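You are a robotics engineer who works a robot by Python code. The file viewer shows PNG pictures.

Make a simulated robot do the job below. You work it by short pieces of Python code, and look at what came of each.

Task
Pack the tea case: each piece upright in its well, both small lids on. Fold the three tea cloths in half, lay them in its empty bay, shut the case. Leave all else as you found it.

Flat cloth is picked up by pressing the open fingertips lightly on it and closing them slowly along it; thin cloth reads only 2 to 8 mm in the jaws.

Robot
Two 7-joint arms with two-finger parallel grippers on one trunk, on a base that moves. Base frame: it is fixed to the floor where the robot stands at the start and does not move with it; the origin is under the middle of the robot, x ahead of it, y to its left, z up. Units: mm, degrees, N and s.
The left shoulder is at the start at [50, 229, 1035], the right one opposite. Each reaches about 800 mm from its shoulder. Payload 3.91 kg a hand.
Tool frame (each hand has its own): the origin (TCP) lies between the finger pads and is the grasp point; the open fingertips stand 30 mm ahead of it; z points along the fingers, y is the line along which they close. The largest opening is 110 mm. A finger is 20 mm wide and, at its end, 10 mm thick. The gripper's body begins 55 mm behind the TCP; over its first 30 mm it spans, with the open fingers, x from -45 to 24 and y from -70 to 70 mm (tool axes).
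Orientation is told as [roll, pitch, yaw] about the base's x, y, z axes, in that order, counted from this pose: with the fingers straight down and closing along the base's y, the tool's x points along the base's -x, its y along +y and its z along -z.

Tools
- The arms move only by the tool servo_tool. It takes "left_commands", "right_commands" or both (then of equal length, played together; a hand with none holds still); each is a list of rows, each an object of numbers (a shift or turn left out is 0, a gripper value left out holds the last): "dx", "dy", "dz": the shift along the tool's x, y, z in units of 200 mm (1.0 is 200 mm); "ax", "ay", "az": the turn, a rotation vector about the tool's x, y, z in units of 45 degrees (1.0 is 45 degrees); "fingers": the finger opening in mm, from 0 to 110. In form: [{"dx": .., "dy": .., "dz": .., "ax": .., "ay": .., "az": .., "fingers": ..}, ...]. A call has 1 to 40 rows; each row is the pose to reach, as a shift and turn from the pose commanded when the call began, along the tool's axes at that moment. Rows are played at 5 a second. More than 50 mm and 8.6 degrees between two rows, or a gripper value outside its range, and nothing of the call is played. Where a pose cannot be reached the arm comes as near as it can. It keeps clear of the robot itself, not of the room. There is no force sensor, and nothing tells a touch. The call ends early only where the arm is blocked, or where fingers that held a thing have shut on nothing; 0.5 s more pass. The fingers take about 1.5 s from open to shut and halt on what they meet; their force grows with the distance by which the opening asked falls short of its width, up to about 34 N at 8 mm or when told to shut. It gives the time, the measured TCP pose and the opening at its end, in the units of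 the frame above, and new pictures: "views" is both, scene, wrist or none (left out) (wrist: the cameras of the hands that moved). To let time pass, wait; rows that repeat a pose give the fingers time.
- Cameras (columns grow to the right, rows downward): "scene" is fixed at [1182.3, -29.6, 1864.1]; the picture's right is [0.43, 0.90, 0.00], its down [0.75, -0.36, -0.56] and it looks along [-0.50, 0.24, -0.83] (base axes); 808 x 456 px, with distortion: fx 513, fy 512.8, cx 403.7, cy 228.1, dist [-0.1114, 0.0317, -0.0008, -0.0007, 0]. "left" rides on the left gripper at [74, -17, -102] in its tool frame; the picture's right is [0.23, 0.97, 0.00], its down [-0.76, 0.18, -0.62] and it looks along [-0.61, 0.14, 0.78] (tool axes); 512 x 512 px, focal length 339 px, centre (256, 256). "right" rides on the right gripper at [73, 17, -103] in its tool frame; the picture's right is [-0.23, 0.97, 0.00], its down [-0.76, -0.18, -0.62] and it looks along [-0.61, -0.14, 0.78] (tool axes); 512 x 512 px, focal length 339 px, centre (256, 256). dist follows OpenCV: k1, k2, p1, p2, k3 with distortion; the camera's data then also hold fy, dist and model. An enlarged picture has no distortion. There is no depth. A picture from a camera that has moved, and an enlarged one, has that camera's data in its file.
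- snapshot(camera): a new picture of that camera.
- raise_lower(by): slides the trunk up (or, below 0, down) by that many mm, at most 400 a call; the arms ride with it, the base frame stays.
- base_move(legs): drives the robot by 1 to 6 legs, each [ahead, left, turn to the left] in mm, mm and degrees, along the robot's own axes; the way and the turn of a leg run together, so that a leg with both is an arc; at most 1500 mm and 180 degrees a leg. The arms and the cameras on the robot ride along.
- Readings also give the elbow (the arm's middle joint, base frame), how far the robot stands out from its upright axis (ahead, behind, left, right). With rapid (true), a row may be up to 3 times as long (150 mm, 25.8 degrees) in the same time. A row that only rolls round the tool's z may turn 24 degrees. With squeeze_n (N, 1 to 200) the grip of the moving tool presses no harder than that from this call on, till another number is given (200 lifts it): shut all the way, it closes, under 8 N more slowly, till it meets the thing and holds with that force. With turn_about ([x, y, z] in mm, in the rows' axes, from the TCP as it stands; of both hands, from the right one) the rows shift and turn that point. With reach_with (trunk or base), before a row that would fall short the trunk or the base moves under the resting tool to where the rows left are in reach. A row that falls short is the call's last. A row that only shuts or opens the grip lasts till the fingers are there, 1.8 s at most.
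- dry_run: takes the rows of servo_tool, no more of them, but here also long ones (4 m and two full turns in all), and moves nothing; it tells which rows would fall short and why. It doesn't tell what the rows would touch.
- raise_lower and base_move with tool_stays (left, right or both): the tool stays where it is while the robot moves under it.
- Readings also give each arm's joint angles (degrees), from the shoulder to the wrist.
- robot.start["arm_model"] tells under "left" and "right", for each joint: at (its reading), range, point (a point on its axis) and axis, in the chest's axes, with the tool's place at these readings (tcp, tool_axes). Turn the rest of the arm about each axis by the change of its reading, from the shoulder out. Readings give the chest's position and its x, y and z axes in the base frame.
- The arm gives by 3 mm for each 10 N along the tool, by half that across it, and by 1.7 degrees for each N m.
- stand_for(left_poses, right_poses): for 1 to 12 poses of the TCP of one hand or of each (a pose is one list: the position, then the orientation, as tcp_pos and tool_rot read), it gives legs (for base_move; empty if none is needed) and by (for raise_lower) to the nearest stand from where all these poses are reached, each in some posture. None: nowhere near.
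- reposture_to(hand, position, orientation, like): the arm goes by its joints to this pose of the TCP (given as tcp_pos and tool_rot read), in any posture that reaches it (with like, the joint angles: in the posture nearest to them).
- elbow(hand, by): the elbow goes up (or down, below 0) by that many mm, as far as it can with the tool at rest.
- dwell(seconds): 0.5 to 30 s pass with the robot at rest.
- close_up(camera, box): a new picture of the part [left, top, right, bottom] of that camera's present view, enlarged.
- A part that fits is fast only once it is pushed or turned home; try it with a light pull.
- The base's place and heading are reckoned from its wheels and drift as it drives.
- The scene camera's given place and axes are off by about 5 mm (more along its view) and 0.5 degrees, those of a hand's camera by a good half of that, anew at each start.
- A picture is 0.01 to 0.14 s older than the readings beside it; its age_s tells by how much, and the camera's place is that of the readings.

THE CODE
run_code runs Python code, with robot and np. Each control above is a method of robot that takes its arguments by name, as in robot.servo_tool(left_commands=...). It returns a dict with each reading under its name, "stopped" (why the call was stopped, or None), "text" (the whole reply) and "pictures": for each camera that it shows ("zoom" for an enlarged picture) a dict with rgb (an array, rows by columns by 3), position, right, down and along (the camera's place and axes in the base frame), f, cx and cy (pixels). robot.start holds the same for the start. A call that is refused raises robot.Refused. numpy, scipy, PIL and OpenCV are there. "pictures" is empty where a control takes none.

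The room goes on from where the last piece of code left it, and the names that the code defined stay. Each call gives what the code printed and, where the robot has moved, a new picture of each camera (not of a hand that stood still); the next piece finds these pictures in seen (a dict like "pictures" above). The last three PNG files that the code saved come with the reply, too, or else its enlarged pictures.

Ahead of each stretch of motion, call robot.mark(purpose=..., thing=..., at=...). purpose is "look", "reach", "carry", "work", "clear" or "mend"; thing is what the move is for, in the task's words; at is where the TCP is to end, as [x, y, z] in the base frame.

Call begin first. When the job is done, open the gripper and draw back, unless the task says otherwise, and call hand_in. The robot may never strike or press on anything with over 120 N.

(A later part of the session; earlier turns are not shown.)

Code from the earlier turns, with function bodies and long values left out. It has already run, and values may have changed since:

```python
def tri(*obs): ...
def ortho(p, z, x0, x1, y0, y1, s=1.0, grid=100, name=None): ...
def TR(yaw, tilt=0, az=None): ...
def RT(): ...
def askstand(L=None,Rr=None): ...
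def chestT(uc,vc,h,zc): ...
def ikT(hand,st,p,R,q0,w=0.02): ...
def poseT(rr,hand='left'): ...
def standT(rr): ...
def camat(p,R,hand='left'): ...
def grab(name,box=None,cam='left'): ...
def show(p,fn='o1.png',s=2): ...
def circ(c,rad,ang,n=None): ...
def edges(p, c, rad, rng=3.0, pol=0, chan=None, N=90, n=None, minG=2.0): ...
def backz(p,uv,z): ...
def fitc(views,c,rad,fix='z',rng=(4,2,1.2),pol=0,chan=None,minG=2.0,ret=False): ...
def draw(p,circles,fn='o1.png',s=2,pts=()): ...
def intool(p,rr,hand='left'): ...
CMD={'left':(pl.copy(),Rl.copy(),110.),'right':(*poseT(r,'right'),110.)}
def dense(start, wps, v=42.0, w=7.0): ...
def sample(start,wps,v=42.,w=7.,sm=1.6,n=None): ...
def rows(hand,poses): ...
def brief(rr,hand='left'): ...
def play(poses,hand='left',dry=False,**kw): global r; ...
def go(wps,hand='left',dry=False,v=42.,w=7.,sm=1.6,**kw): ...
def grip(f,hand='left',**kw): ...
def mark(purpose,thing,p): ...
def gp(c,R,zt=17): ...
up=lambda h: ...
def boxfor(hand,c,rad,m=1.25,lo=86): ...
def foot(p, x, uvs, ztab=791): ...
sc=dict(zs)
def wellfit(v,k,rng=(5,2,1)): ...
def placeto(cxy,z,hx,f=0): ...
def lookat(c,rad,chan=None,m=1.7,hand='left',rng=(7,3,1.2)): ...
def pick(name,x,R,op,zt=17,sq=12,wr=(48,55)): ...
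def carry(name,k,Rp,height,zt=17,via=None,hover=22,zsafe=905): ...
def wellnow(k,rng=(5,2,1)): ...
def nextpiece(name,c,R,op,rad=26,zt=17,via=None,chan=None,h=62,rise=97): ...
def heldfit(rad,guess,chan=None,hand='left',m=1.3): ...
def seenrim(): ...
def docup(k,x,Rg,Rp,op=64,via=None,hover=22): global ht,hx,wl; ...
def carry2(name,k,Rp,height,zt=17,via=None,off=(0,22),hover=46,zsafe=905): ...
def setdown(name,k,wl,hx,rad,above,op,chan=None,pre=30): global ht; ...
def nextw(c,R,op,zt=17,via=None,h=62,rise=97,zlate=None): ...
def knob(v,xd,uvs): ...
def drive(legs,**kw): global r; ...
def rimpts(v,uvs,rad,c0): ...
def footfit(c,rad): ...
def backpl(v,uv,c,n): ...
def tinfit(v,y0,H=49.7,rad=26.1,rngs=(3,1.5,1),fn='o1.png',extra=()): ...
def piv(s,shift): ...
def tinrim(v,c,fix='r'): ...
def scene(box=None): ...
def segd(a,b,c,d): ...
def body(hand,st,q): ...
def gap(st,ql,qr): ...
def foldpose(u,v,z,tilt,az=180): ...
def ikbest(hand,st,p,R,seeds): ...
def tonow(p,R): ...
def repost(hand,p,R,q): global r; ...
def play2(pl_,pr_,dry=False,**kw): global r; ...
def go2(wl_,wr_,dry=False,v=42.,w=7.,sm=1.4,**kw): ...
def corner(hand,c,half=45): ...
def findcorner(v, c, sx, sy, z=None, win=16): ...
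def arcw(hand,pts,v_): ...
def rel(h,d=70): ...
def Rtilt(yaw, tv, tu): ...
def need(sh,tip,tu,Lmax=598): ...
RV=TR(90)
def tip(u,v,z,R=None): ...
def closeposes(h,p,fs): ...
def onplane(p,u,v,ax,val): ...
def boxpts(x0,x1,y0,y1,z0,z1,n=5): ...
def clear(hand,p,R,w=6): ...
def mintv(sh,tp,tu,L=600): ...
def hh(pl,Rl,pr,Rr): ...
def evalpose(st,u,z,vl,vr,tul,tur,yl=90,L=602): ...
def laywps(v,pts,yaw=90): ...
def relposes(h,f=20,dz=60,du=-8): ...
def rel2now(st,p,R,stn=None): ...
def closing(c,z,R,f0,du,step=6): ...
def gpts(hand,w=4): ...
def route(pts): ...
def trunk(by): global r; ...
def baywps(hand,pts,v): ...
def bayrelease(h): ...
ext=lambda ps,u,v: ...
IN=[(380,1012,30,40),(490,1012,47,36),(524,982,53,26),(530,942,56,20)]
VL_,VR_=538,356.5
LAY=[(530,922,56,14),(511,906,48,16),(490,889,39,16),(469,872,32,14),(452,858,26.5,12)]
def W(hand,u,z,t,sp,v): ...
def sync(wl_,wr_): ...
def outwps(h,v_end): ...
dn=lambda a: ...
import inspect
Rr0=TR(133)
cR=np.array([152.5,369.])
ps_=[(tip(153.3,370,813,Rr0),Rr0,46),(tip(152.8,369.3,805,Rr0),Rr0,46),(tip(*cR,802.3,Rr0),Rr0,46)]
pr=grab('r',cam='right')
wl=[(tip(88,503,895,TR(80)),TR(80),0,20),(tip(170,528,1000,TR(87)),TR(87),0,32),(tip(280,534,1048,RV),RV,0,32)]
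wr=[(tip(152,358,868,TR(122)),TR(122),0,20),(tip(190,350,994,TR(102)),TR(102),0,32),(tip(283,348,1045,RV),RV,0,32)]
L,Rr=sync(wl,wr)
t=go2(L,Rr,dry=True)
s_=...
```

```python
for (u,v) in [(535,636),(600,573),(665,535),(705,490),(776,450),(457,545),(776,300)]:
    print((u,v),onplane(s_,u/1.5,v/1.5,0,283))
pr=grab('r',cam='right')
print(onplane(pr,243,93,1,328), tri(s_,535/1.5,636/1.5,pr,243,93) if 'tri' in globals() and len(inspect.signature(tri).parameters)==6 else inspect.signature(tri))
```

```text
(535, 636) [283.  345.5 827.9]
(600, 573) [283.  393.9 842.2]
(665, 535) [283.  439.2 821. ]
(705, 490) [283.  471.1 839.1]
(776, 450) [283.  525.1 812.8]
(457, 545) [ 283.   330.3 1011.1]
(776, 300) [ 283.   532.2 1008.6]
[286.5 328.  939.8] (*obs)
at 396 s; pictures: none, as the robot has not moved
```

```python
P=[(352,1038,90,22),(312,1006,90,24),(255,972,90,30),(170,895,88,32),(105,834,84,28),(78,815,82,16)]
wl=[(tip(u,537,z+3,TR(y)),TR(y),0,sp) for u,z,y,sp in P]
wr=[(tip(u+2,348,z-2,RV),RV,0,sp) for u,z,y,sp in P]
L,Rr=sync(wl,wr)
t=go2(L,Rr,dry=True)
if 'every row is in reach' in t:
    mark('mend','beige tea cloth',wl[-1][0])
    go2(L,Rr)
    s_=scene([230,210,450,400]);show(s_,'o2.png',1.5)
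    ortho(scene(),804,-20,400,230,620,2.5,50,'o3.png')
    show(grab('l',cam='left'),'o1.png',1.5)
```

```text
18 right hand would fall short: row 4 (row 4: the arm is stretched; short by 15.0 mm and 0.0 degrees; another posture of the arm reaches the last pose; with reach_with the robot looks for a place from which the rows are in reach)
at 396 s; pictures: scene
```

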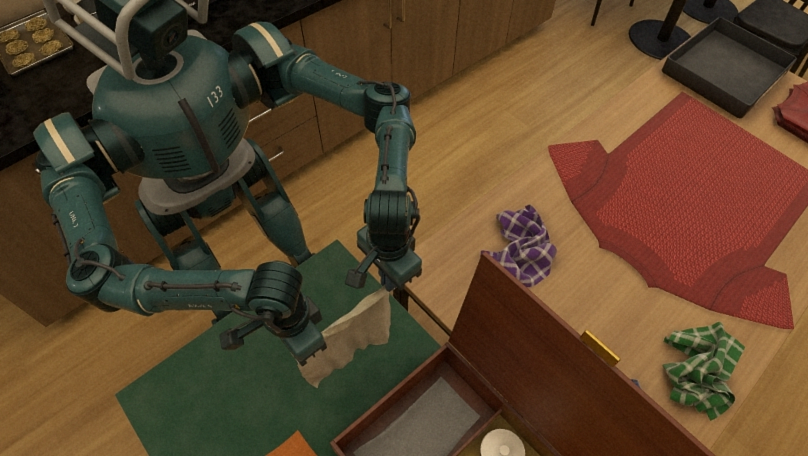

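```python
P=[(352,1038,90,14,22),(312,1006,90,10,24),(255,972,90,5,30),(170,895,88,0,32),(105,834,84,0,28),(78,815,82,0,16)]
wl=[(tip(u,537,z+3,TR(y,t_,0)),TR(y,t_,0),0,sp) for u,z,y,t_,sp in P]
wr=[(tip(u+2,348,z-2,TR(90,t_,0)),TR(90,t_,0),0,sp) for u,z,y,t_,sp in P]
L,Rr=sync(wl,wr)
t=go2(L,Rr,dry=True)
if 'every row is in reach' in t:
    mark('mend','beige tea cloth',wl[-1][0])
    go2(L,Rr)
    s_=scene([230,210,450,400]);show(s_,'o2.png',1.5)
    ortho(scene(),804,-20,400,230,620,2.5,50,'o3.png')
    show(grab('l',cam='left'),'o1.png',1.5)
```

```text
18 every row is in reach
t=399.8 left tcp [ 80.2 534.7 848.2] err [ 2.2 -2.3  0.2] 0.5 w 2.7 q [ 71.  37. -92. 113.  71. -84. 161.] elb [   5.  824. 1074.] chest z 1158.9 
t=399.8 right tcp [ 82.7 349.8 845.1] err [2.7 1.8 2.1] 0.9 w 2.7 q [ 69.  30. -89. 109.  69. -86. -11.] elb [   3.   59. 1058.] chest z 1158.9
at 400 s; pictures: scene, right, left, o2.png, o3.png, o1.png
```

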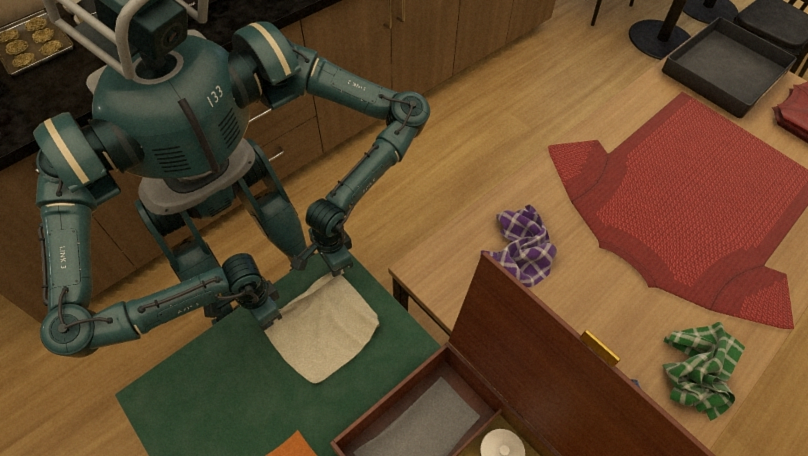

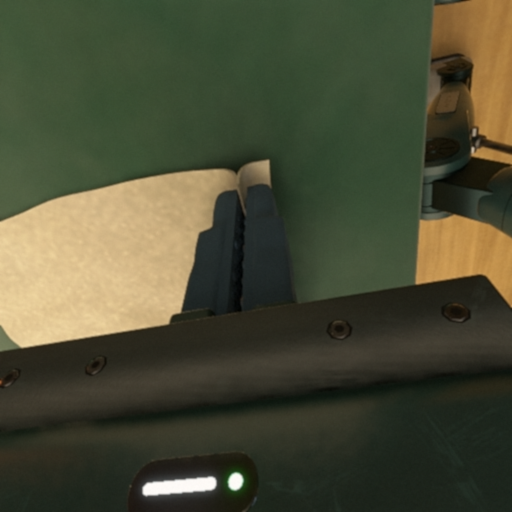

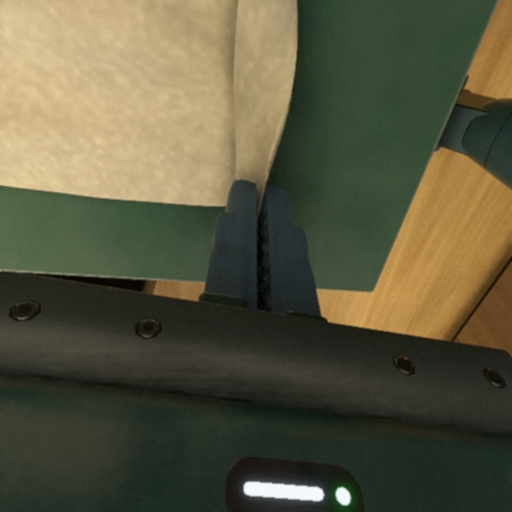

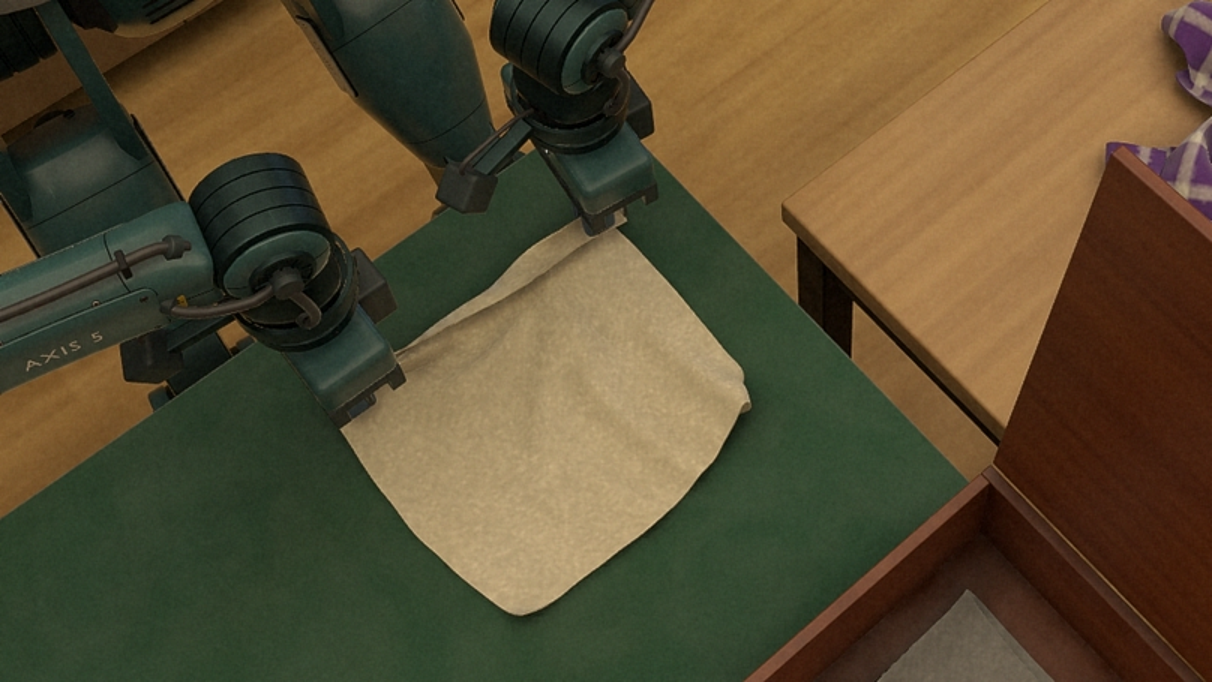

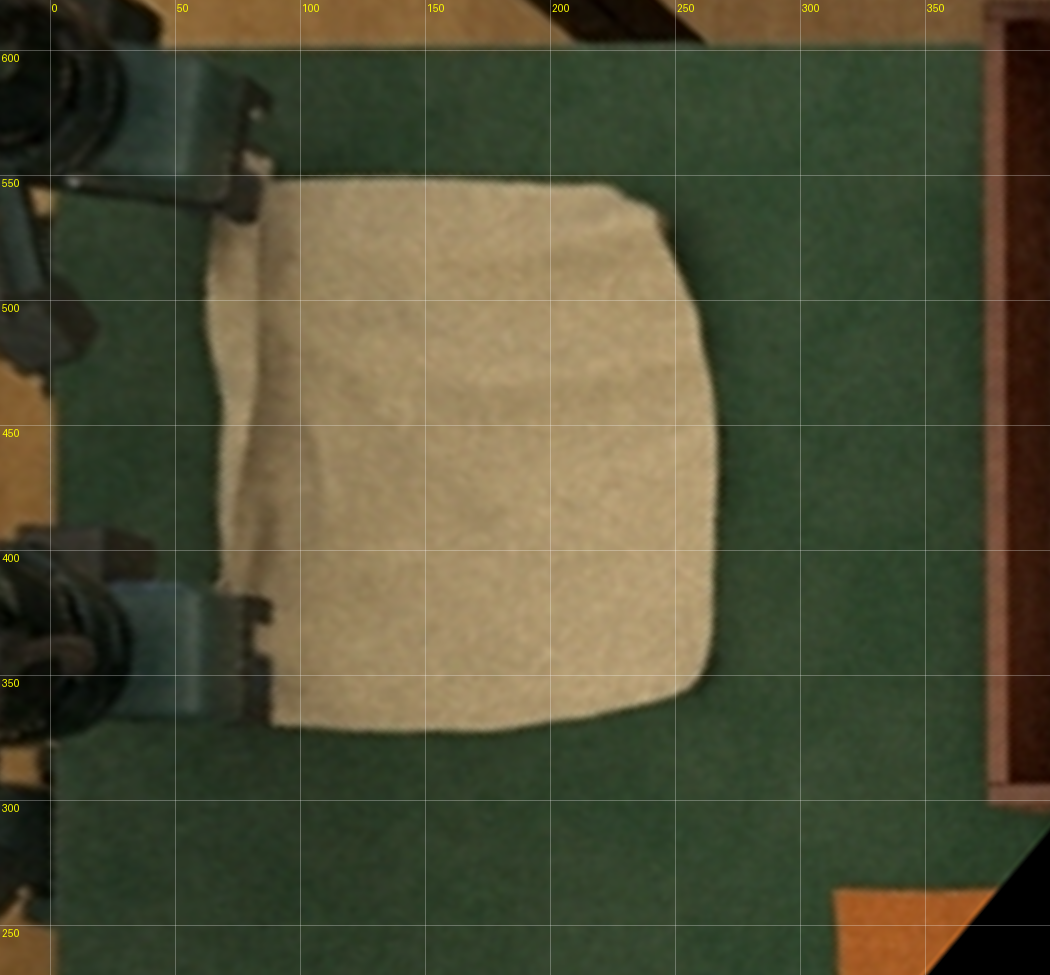

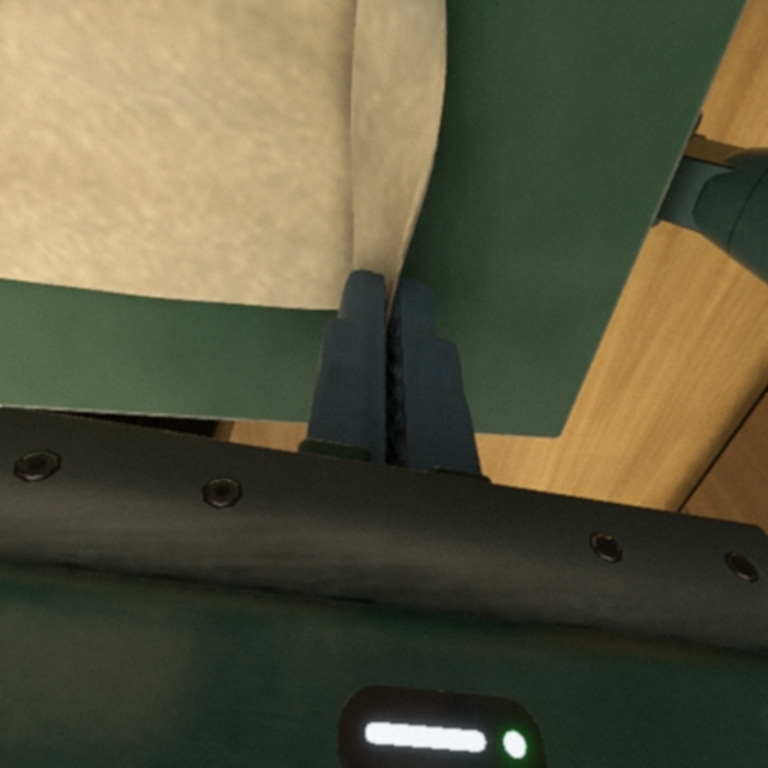

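```python
s1=scene([300,300,400,395]);show(s1,'o1.png',2)
s2=scene([285,260,365,340]);show(s2,'o2.png',2)
p0=dict(robot.start['pictures']['scene']);p0.update(position=sc['position'],right=sc['right'],down=sc['down'],along=sc['along'])
ortho(p0,804,-20,600,-20,620,1.6,50,'o3.png')
```

```text
at 400 s; pictures: o1.png, o2.png, o3.png
```

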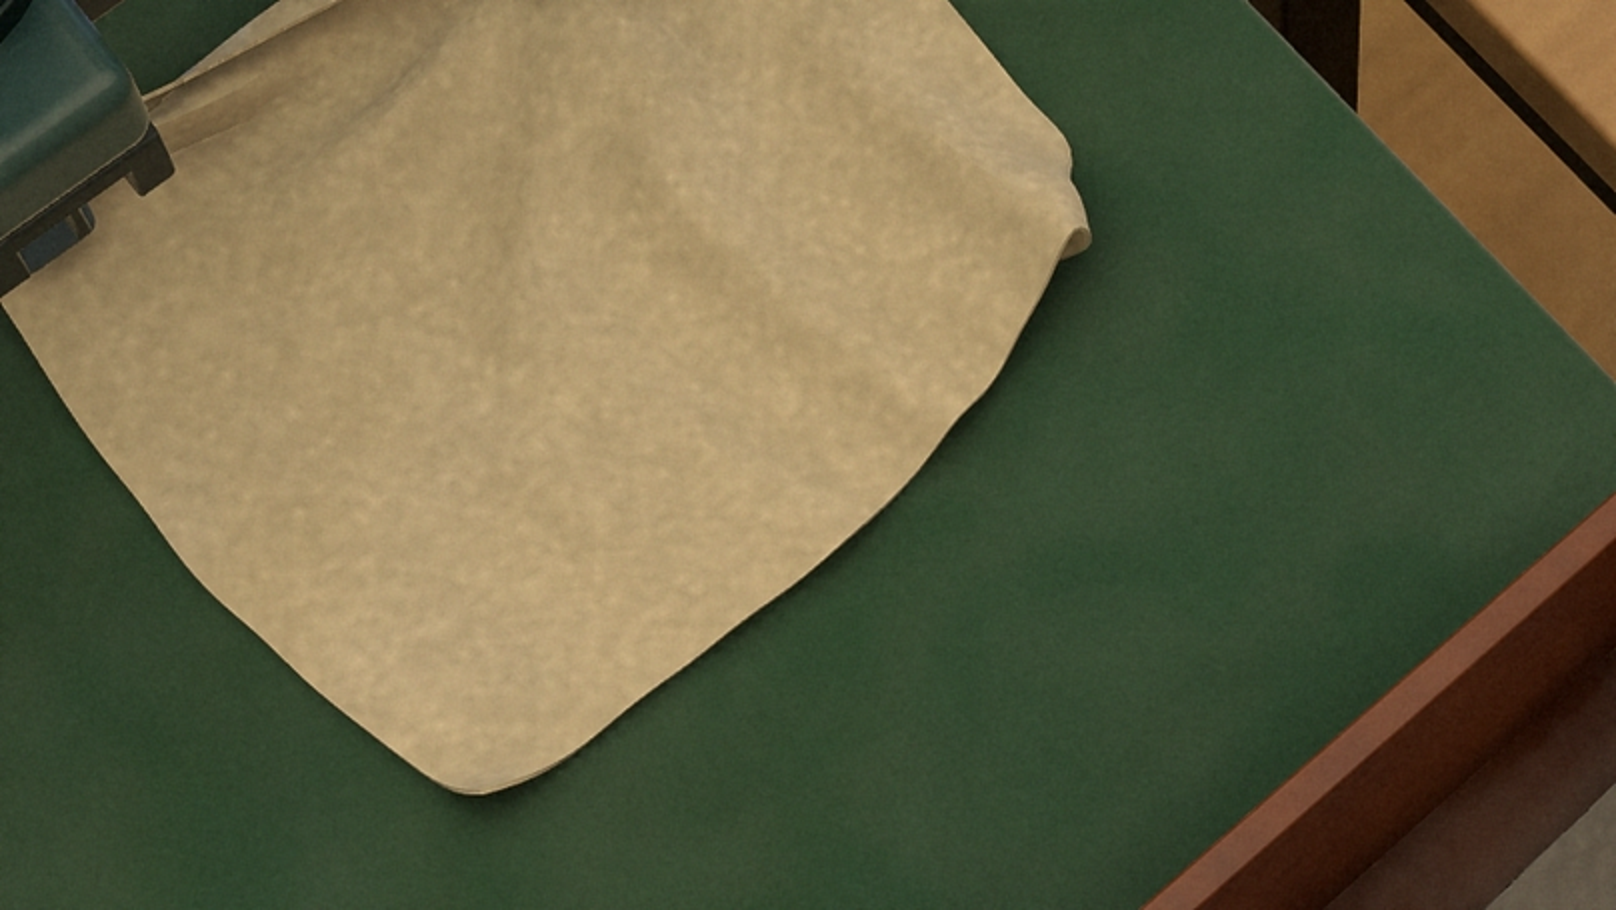

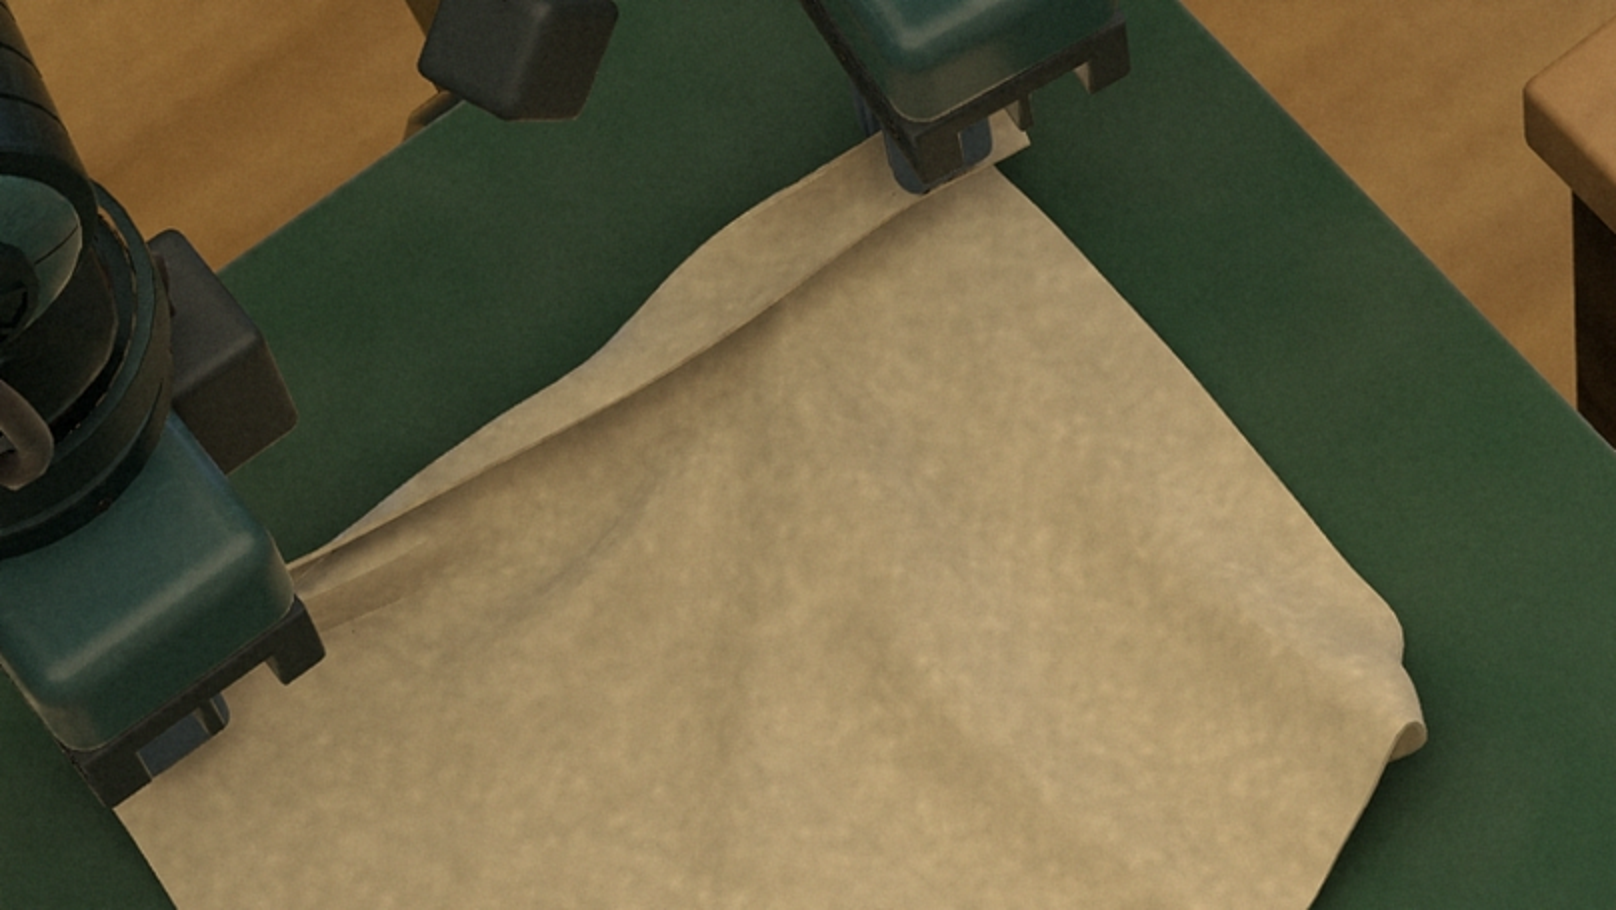

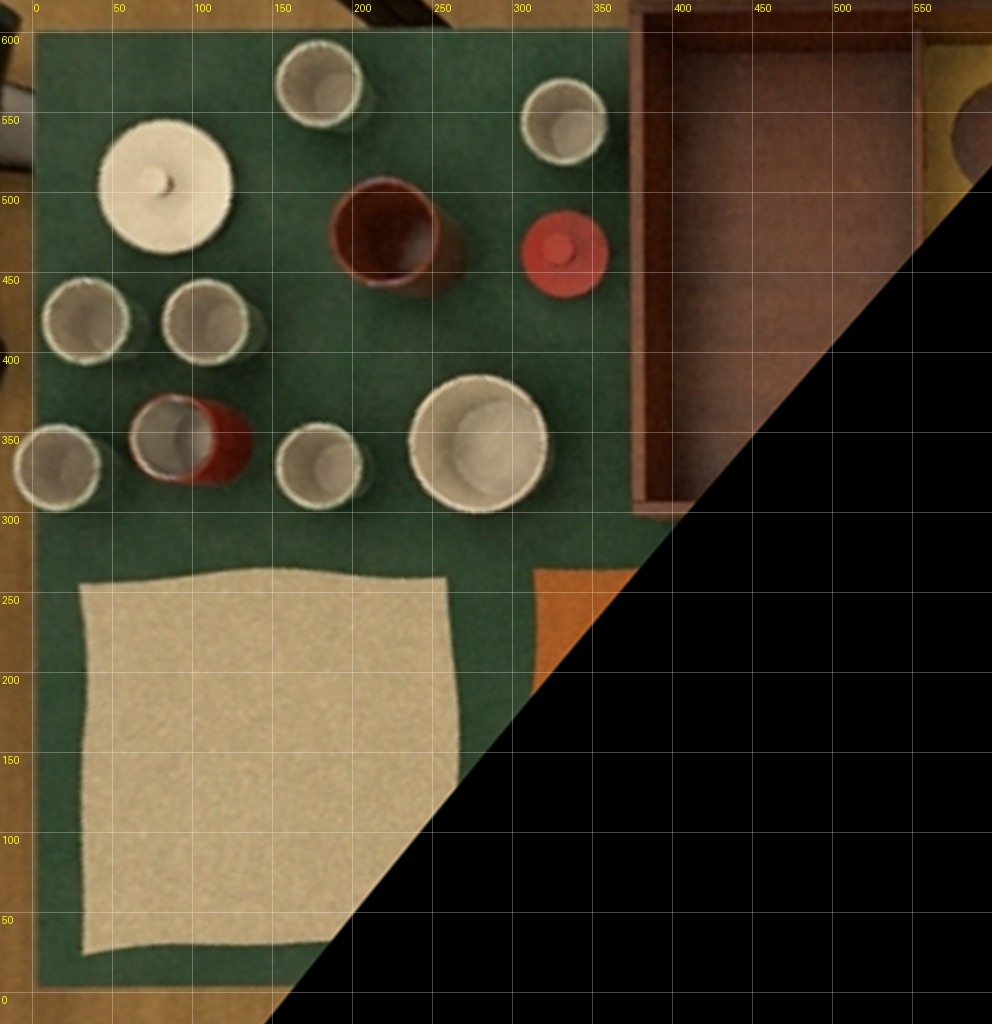

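```python
def rel(h,f,d):
    p,R,_=CMD[h];return (p+np.array(d,float),R,f)
mark('mend','beige tea cloth',tip(150,530,850))
l0=rel('left',14,[-1.5,0,-1]);r0=rel('right',14,[-1.5,0,-1])
wl=[(tip(74,537,824,TR(82)),TR(82),30,6),(tip(90,535,852,TR(84)),TR(84),48,14),(tip(148,531,856,RV),RV,54,22)]
wr=[(tip(76,348,820,RV),RV,30,6),(tip(92,347,850,RV),RV,48,14),(tip(149,346,852,RV),RV,54,22)]
L,Rr=sync(wl,wr)
n=max(len(sample(l0,L,42,7,1.4)),len(sample(r0,Rr,42,7,1.4)))
PL=[l0]+sample(l0,L,42,7,1.4,n);PR=[r0]+sample(r0,Rr,42,7,1.4,n)
print([round(p[2]) for p in PL],[round(p[0][2]-30) for p in PL])
t=play2(PL,PR,dry=True)
if 'every row is in reach' in t:
    play2(PL,PR)
    ortho(scene(),804,-20,400,230,620,2.5,50,'o3.png')
    ortho(grab('l',cam='left'),806,0,300,440,620,3.5,25,'o1.png')
    ortho(grab('r',cam='right'),804.5,0,300,280,460,3.5,25,'o2.png')
```

```text
[14, 25, 34, 42, 48, 50, 53, 54, 54] [817, 819, 824, 834, 845, 852, 854, 855, 856]
9 every row is in reach
t=402.1 left tcp [149.  531.1 884.3] err [ 1.   0.1 -1.7] 0.2 w 52.4 q [ 76.  32. -88. 100.  77. -87. 159.] elb [  22.  803. 1094.] chest z 1159.5 
t=402.1 right tcp [150.1 345.1 883.5] err [ 1.1 -0.9  1.5] 0.5 w 52.6 q [ 74.  27. -85.  96.  75. -89. -22.] elb [  18.   74. 1081.] chest z 1159.5
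at 402 s; pictures: scene, right, left, o3.png, o1.png, o2.png
```

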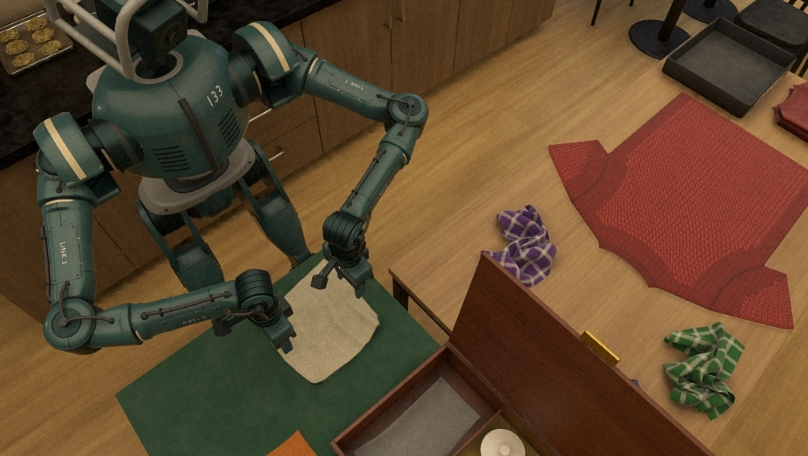

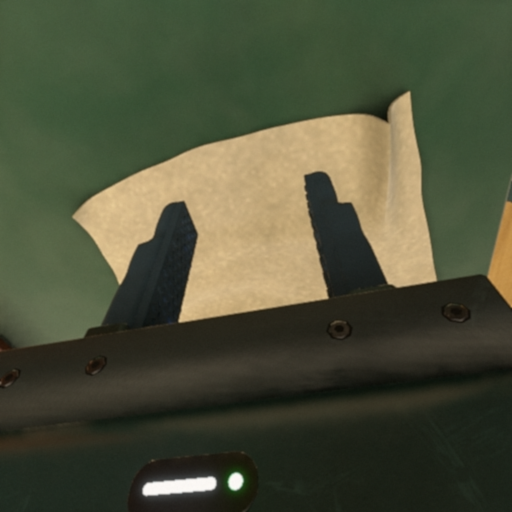

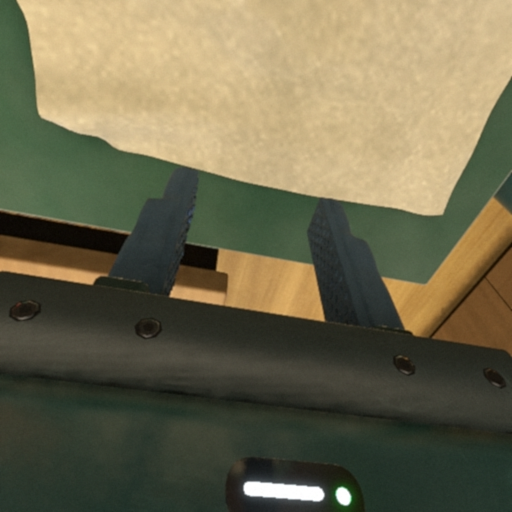

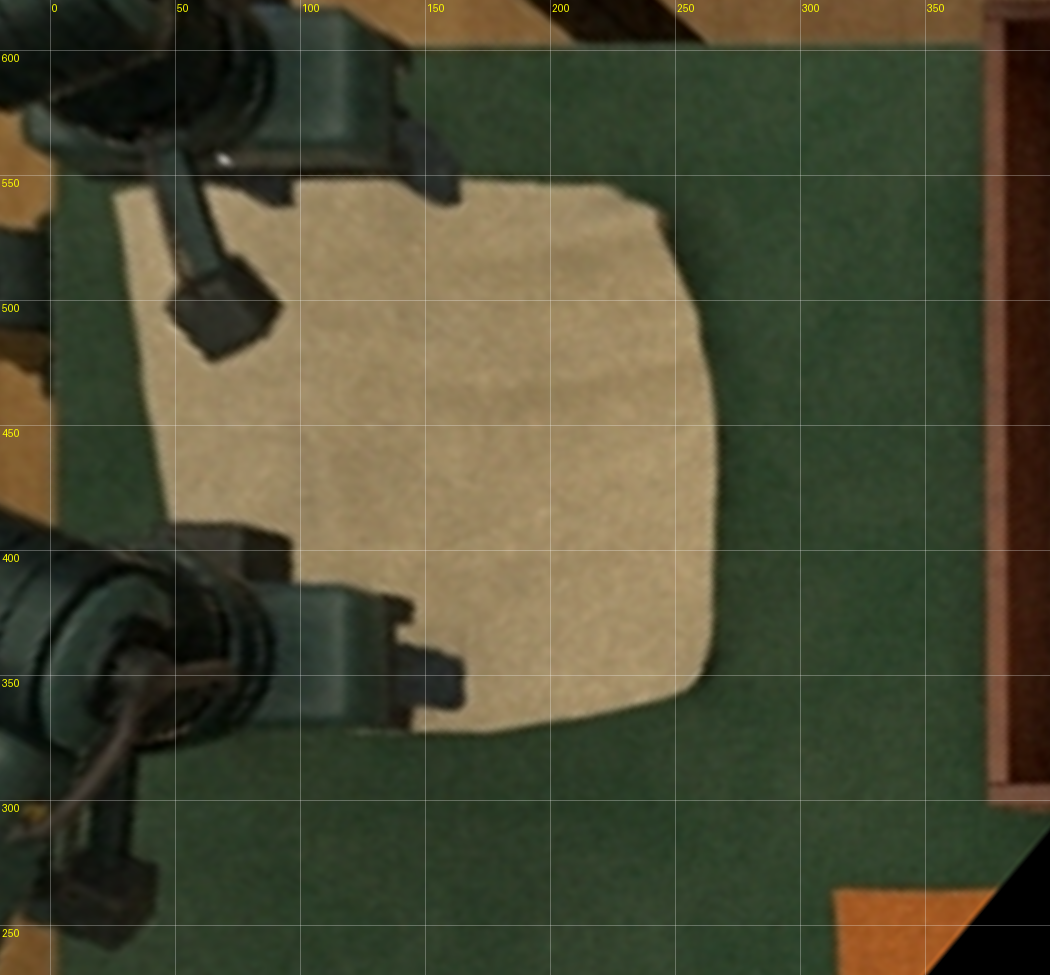

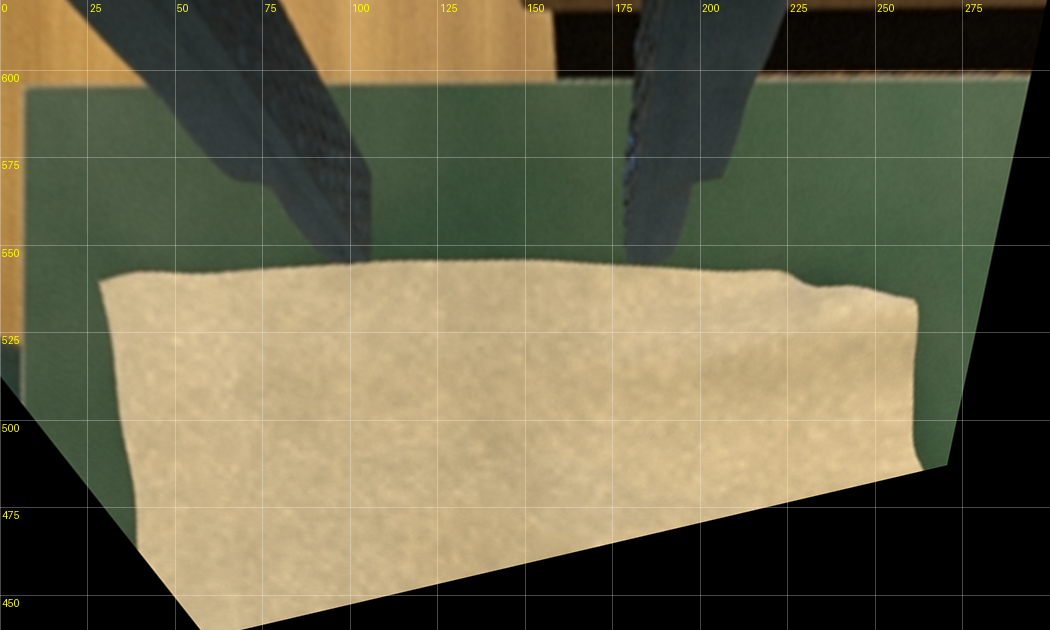

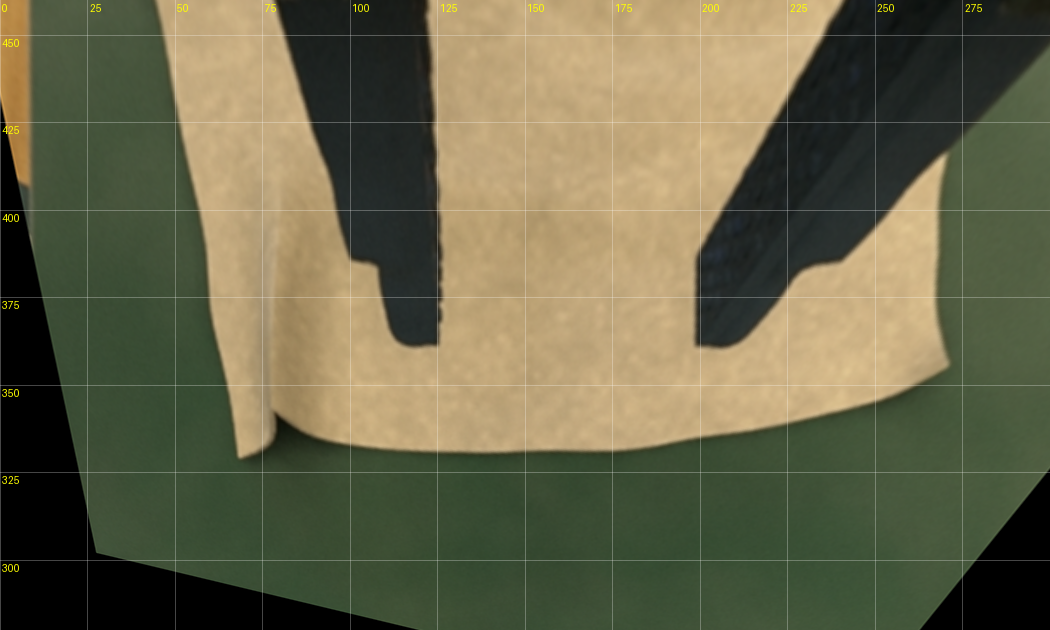

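```python
cL=np.array([145.,530.5]);cR=np.array([152.5,346.])
mark('mend','beige tea cloth',tip(*cL,806))
PL=[(tip(cL[0]+2,cL[1],838),RV,54),(tip(cL[0]+.7,cL[1],820),RV,54),(tip(*cL,810),RV,54),(tip(*cL,806.2),RV,54)]
PR=[(tip(cR[0]-2,cR[1],834),RV,54),(tip(cR[0]-.7,cR[1],816),RV,54),(tip(*cR,806),RV,54),(tip(*cR,802),RV,54)]
play2(PL,PR)
ortho(grab('l',cam='left'),806,0,300,440,620,3.5,25,'o1.png')
ortho(grab('r',cam='right'),804.5,0,300,280,460,3.5,25,'o2.png')
```

```text
t=404.0 left tcp [146.1 529.9 837.1] err [ 1.1 -0.6  0.9] 0.4 w 51.9 q [ 71.  31. -90.  98.  72. -83. 158.] elb [  18.  799. 1070.] chest z 1159.5 
t=404.0 right tcp [153.7 344.9 834.7] err [ 1.2 -1.1  2.7] 0.6 w 52.6 q [ 69.  26. -87.  92.  71. -84. -24.] elb [  13.   80. 1058.] chest z 1159.5
at 404 s; pictures: scene, right, left, o1.png, o2.png
```

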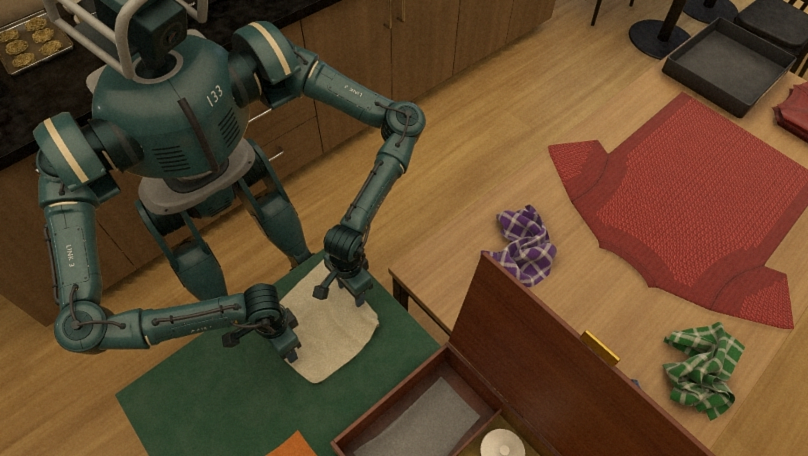

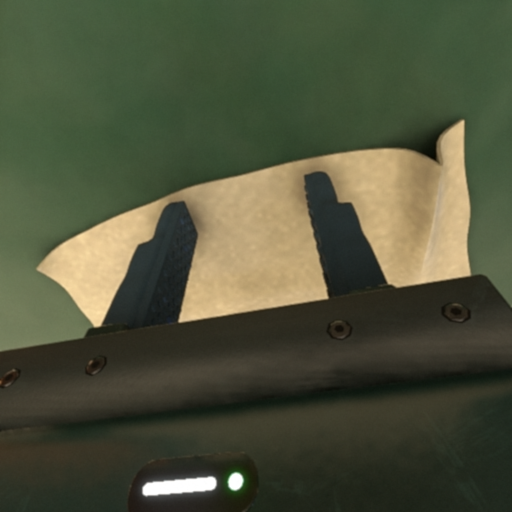

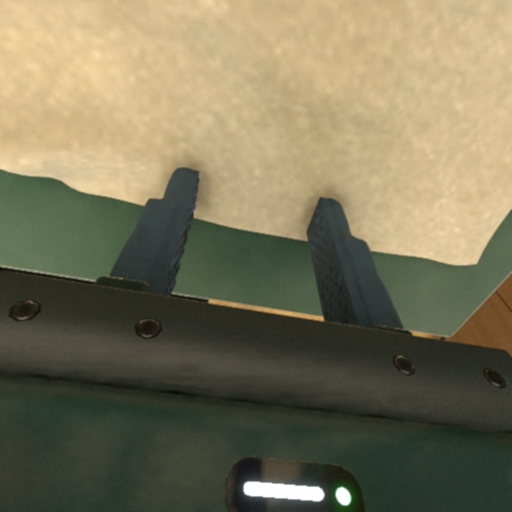

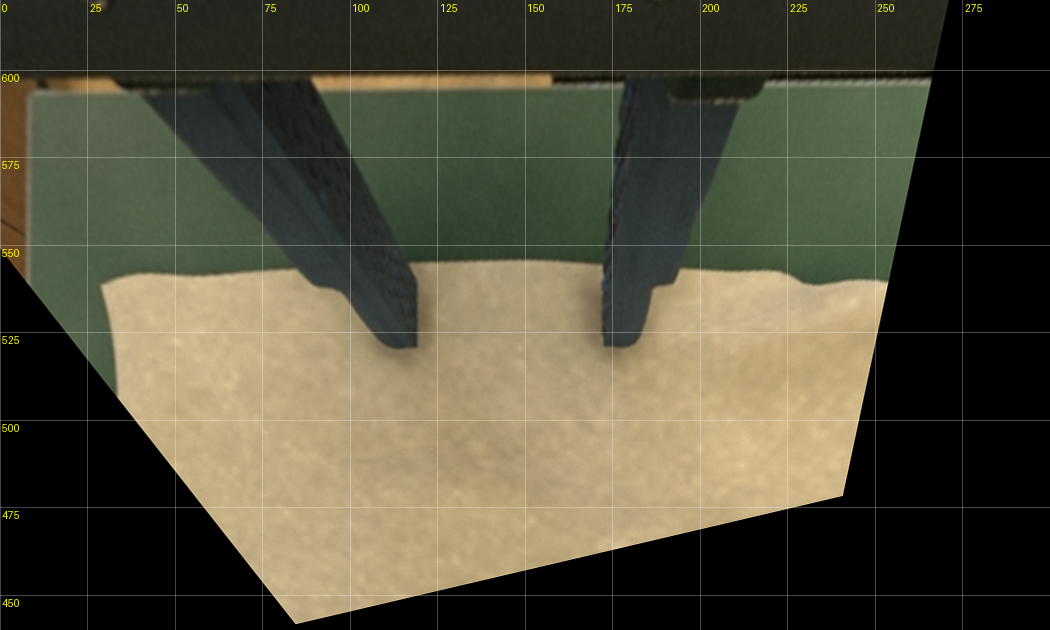

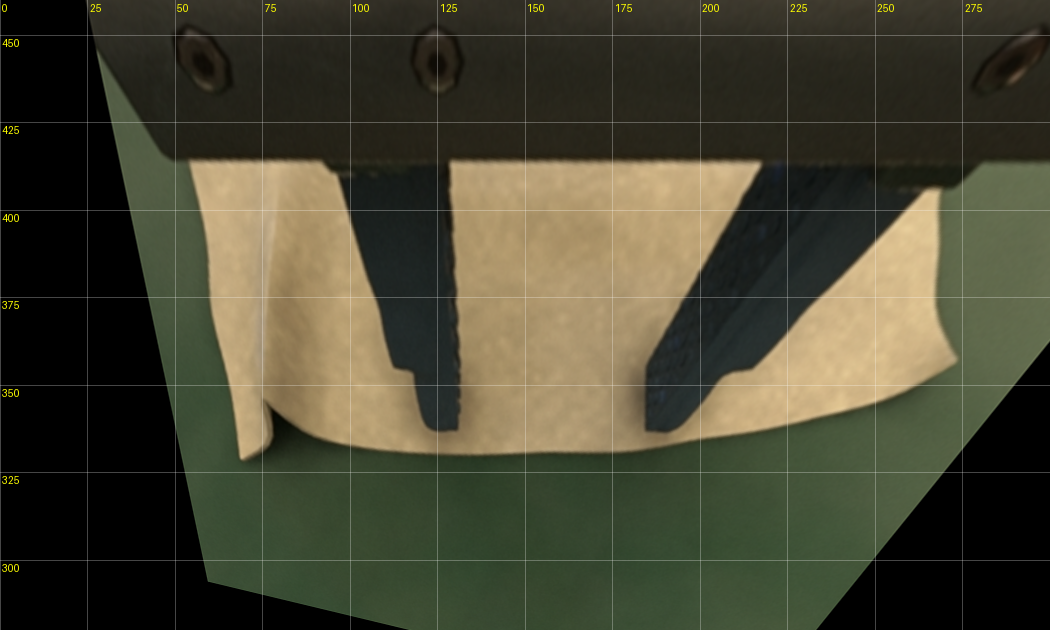

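```python
cR=np.array([148.5,347.5])
PR=[(tip(151.5,346.5,808),RV,54),(tip(148.5,347.5,807.5),RV,54),(tip(*cR,801.6),RV,54),(tip(cR[0],cR[1]-0.6,801.5),RV,54)]+closing(cR-[0,.6],801.4,RV,54,(0,-0.56))
PL=[(tip(cL[0],cL[1]+0.15*(i+1),806.2-0.15*(i+1)),RV,54) for i in range(4)]+closing(cL+[0,.6],805.5,RV,54,(0,0.56))
play2(PL,PR)
s_=scene([250,240,410,400]);show(s_,'o3.png',1.5)
show(grab('l',cam='left'),'o1.png',1.5);show(grab('r',cam='right'),'o2.png',1.5)
```

```text
t=409.0 left tcp [144.6 534.1 837. ] err [-0.4 -2.6  0.8] 0.4 w 2.4 q [ 72.  32. -90.  98.  73. -82. 158.] elb [  17.  803. 1073.] chest z 1159.6 
t=409.0 right tcp [149.6 341.8 835.1] err [1.1 0.5 3. ] 0.6 w 2.8 q [ 70.  27. -88.  94.  71. -84. -24.] elb [  12.   76. 1061.] chest z 1159.6
at 409 s; pictures: scene, right, left, o3.png, o1.png, o2.png
```

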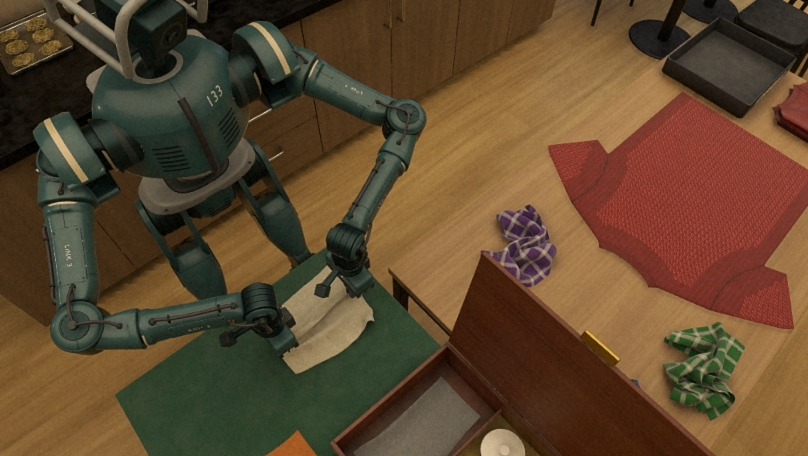

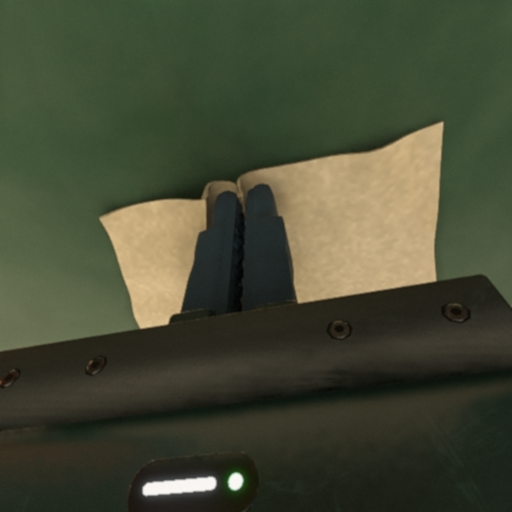

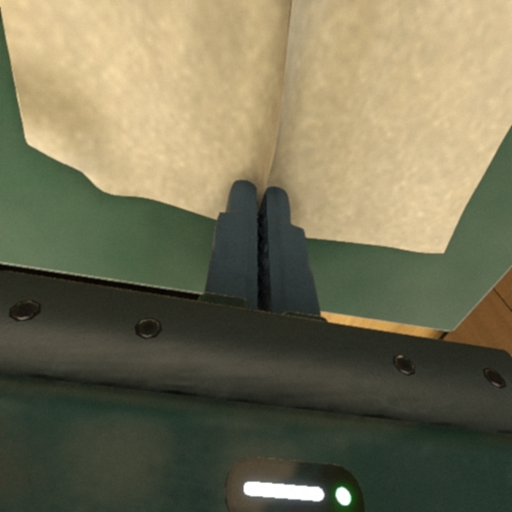

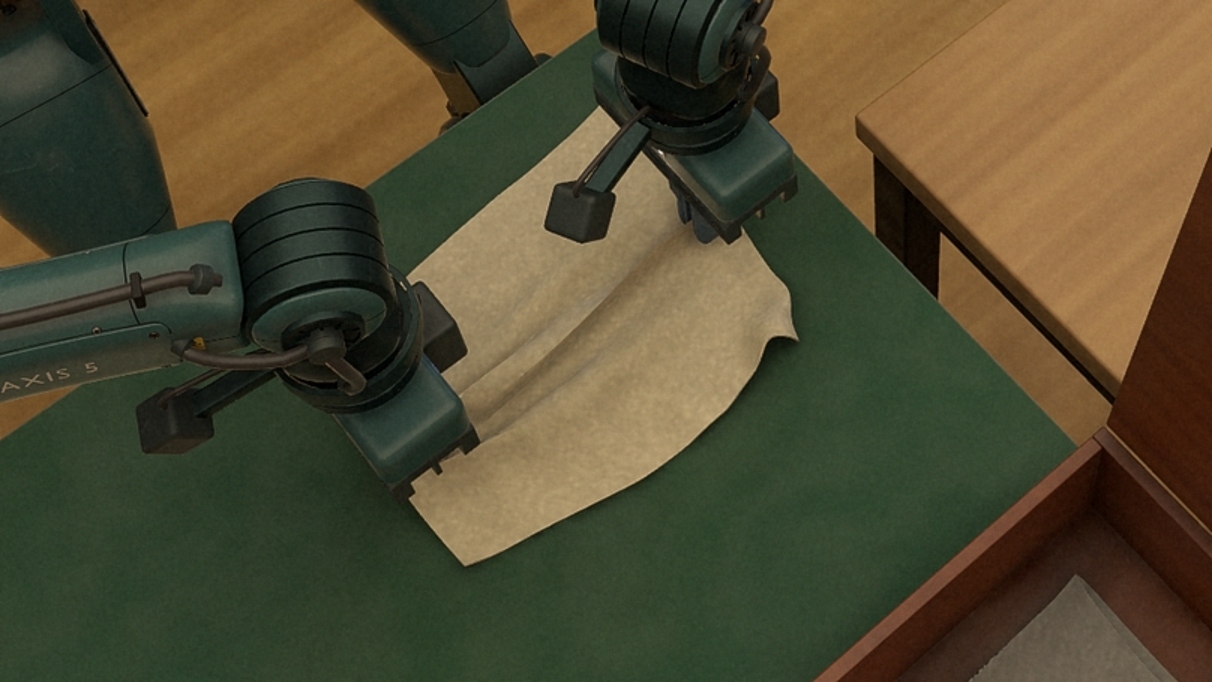

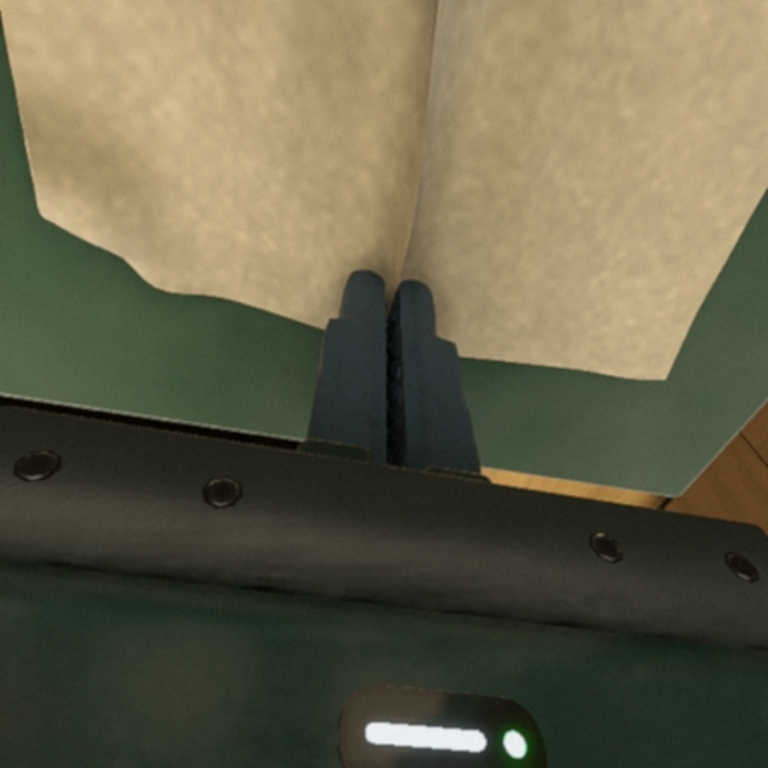

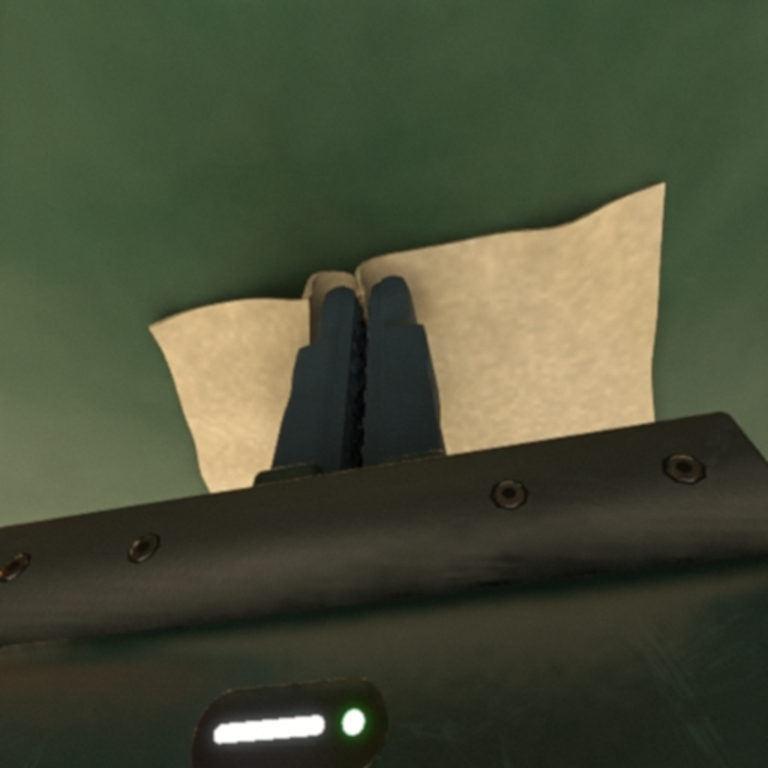

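```python
ortho(grab('l',cam='left'),806,0,300,440,620,3.5,25,'o1.png')
ortho(grab('r',cam='right'),804.5,0,300,280,460,3.5,25,'o2.png')
ortho(scene(),804,-20,400,230,620,2.5,50,'o3.png')
print(IN,LAY,VL_,VR_)
```

```text
[(380, 1012, 30, 40), (490, 1012, 47, 36), (524, 982, 53, 26), (530, 942, 56, 20)] [(530, 922, 56, 14), (511, 906, 48, 16), (490, 889, 39, 16), (469, 872, 32, 14), (452, 858, 26.5, 12)] 538 356.5
at 409 s; pictures: o1.png, o2.png, o3.png
```

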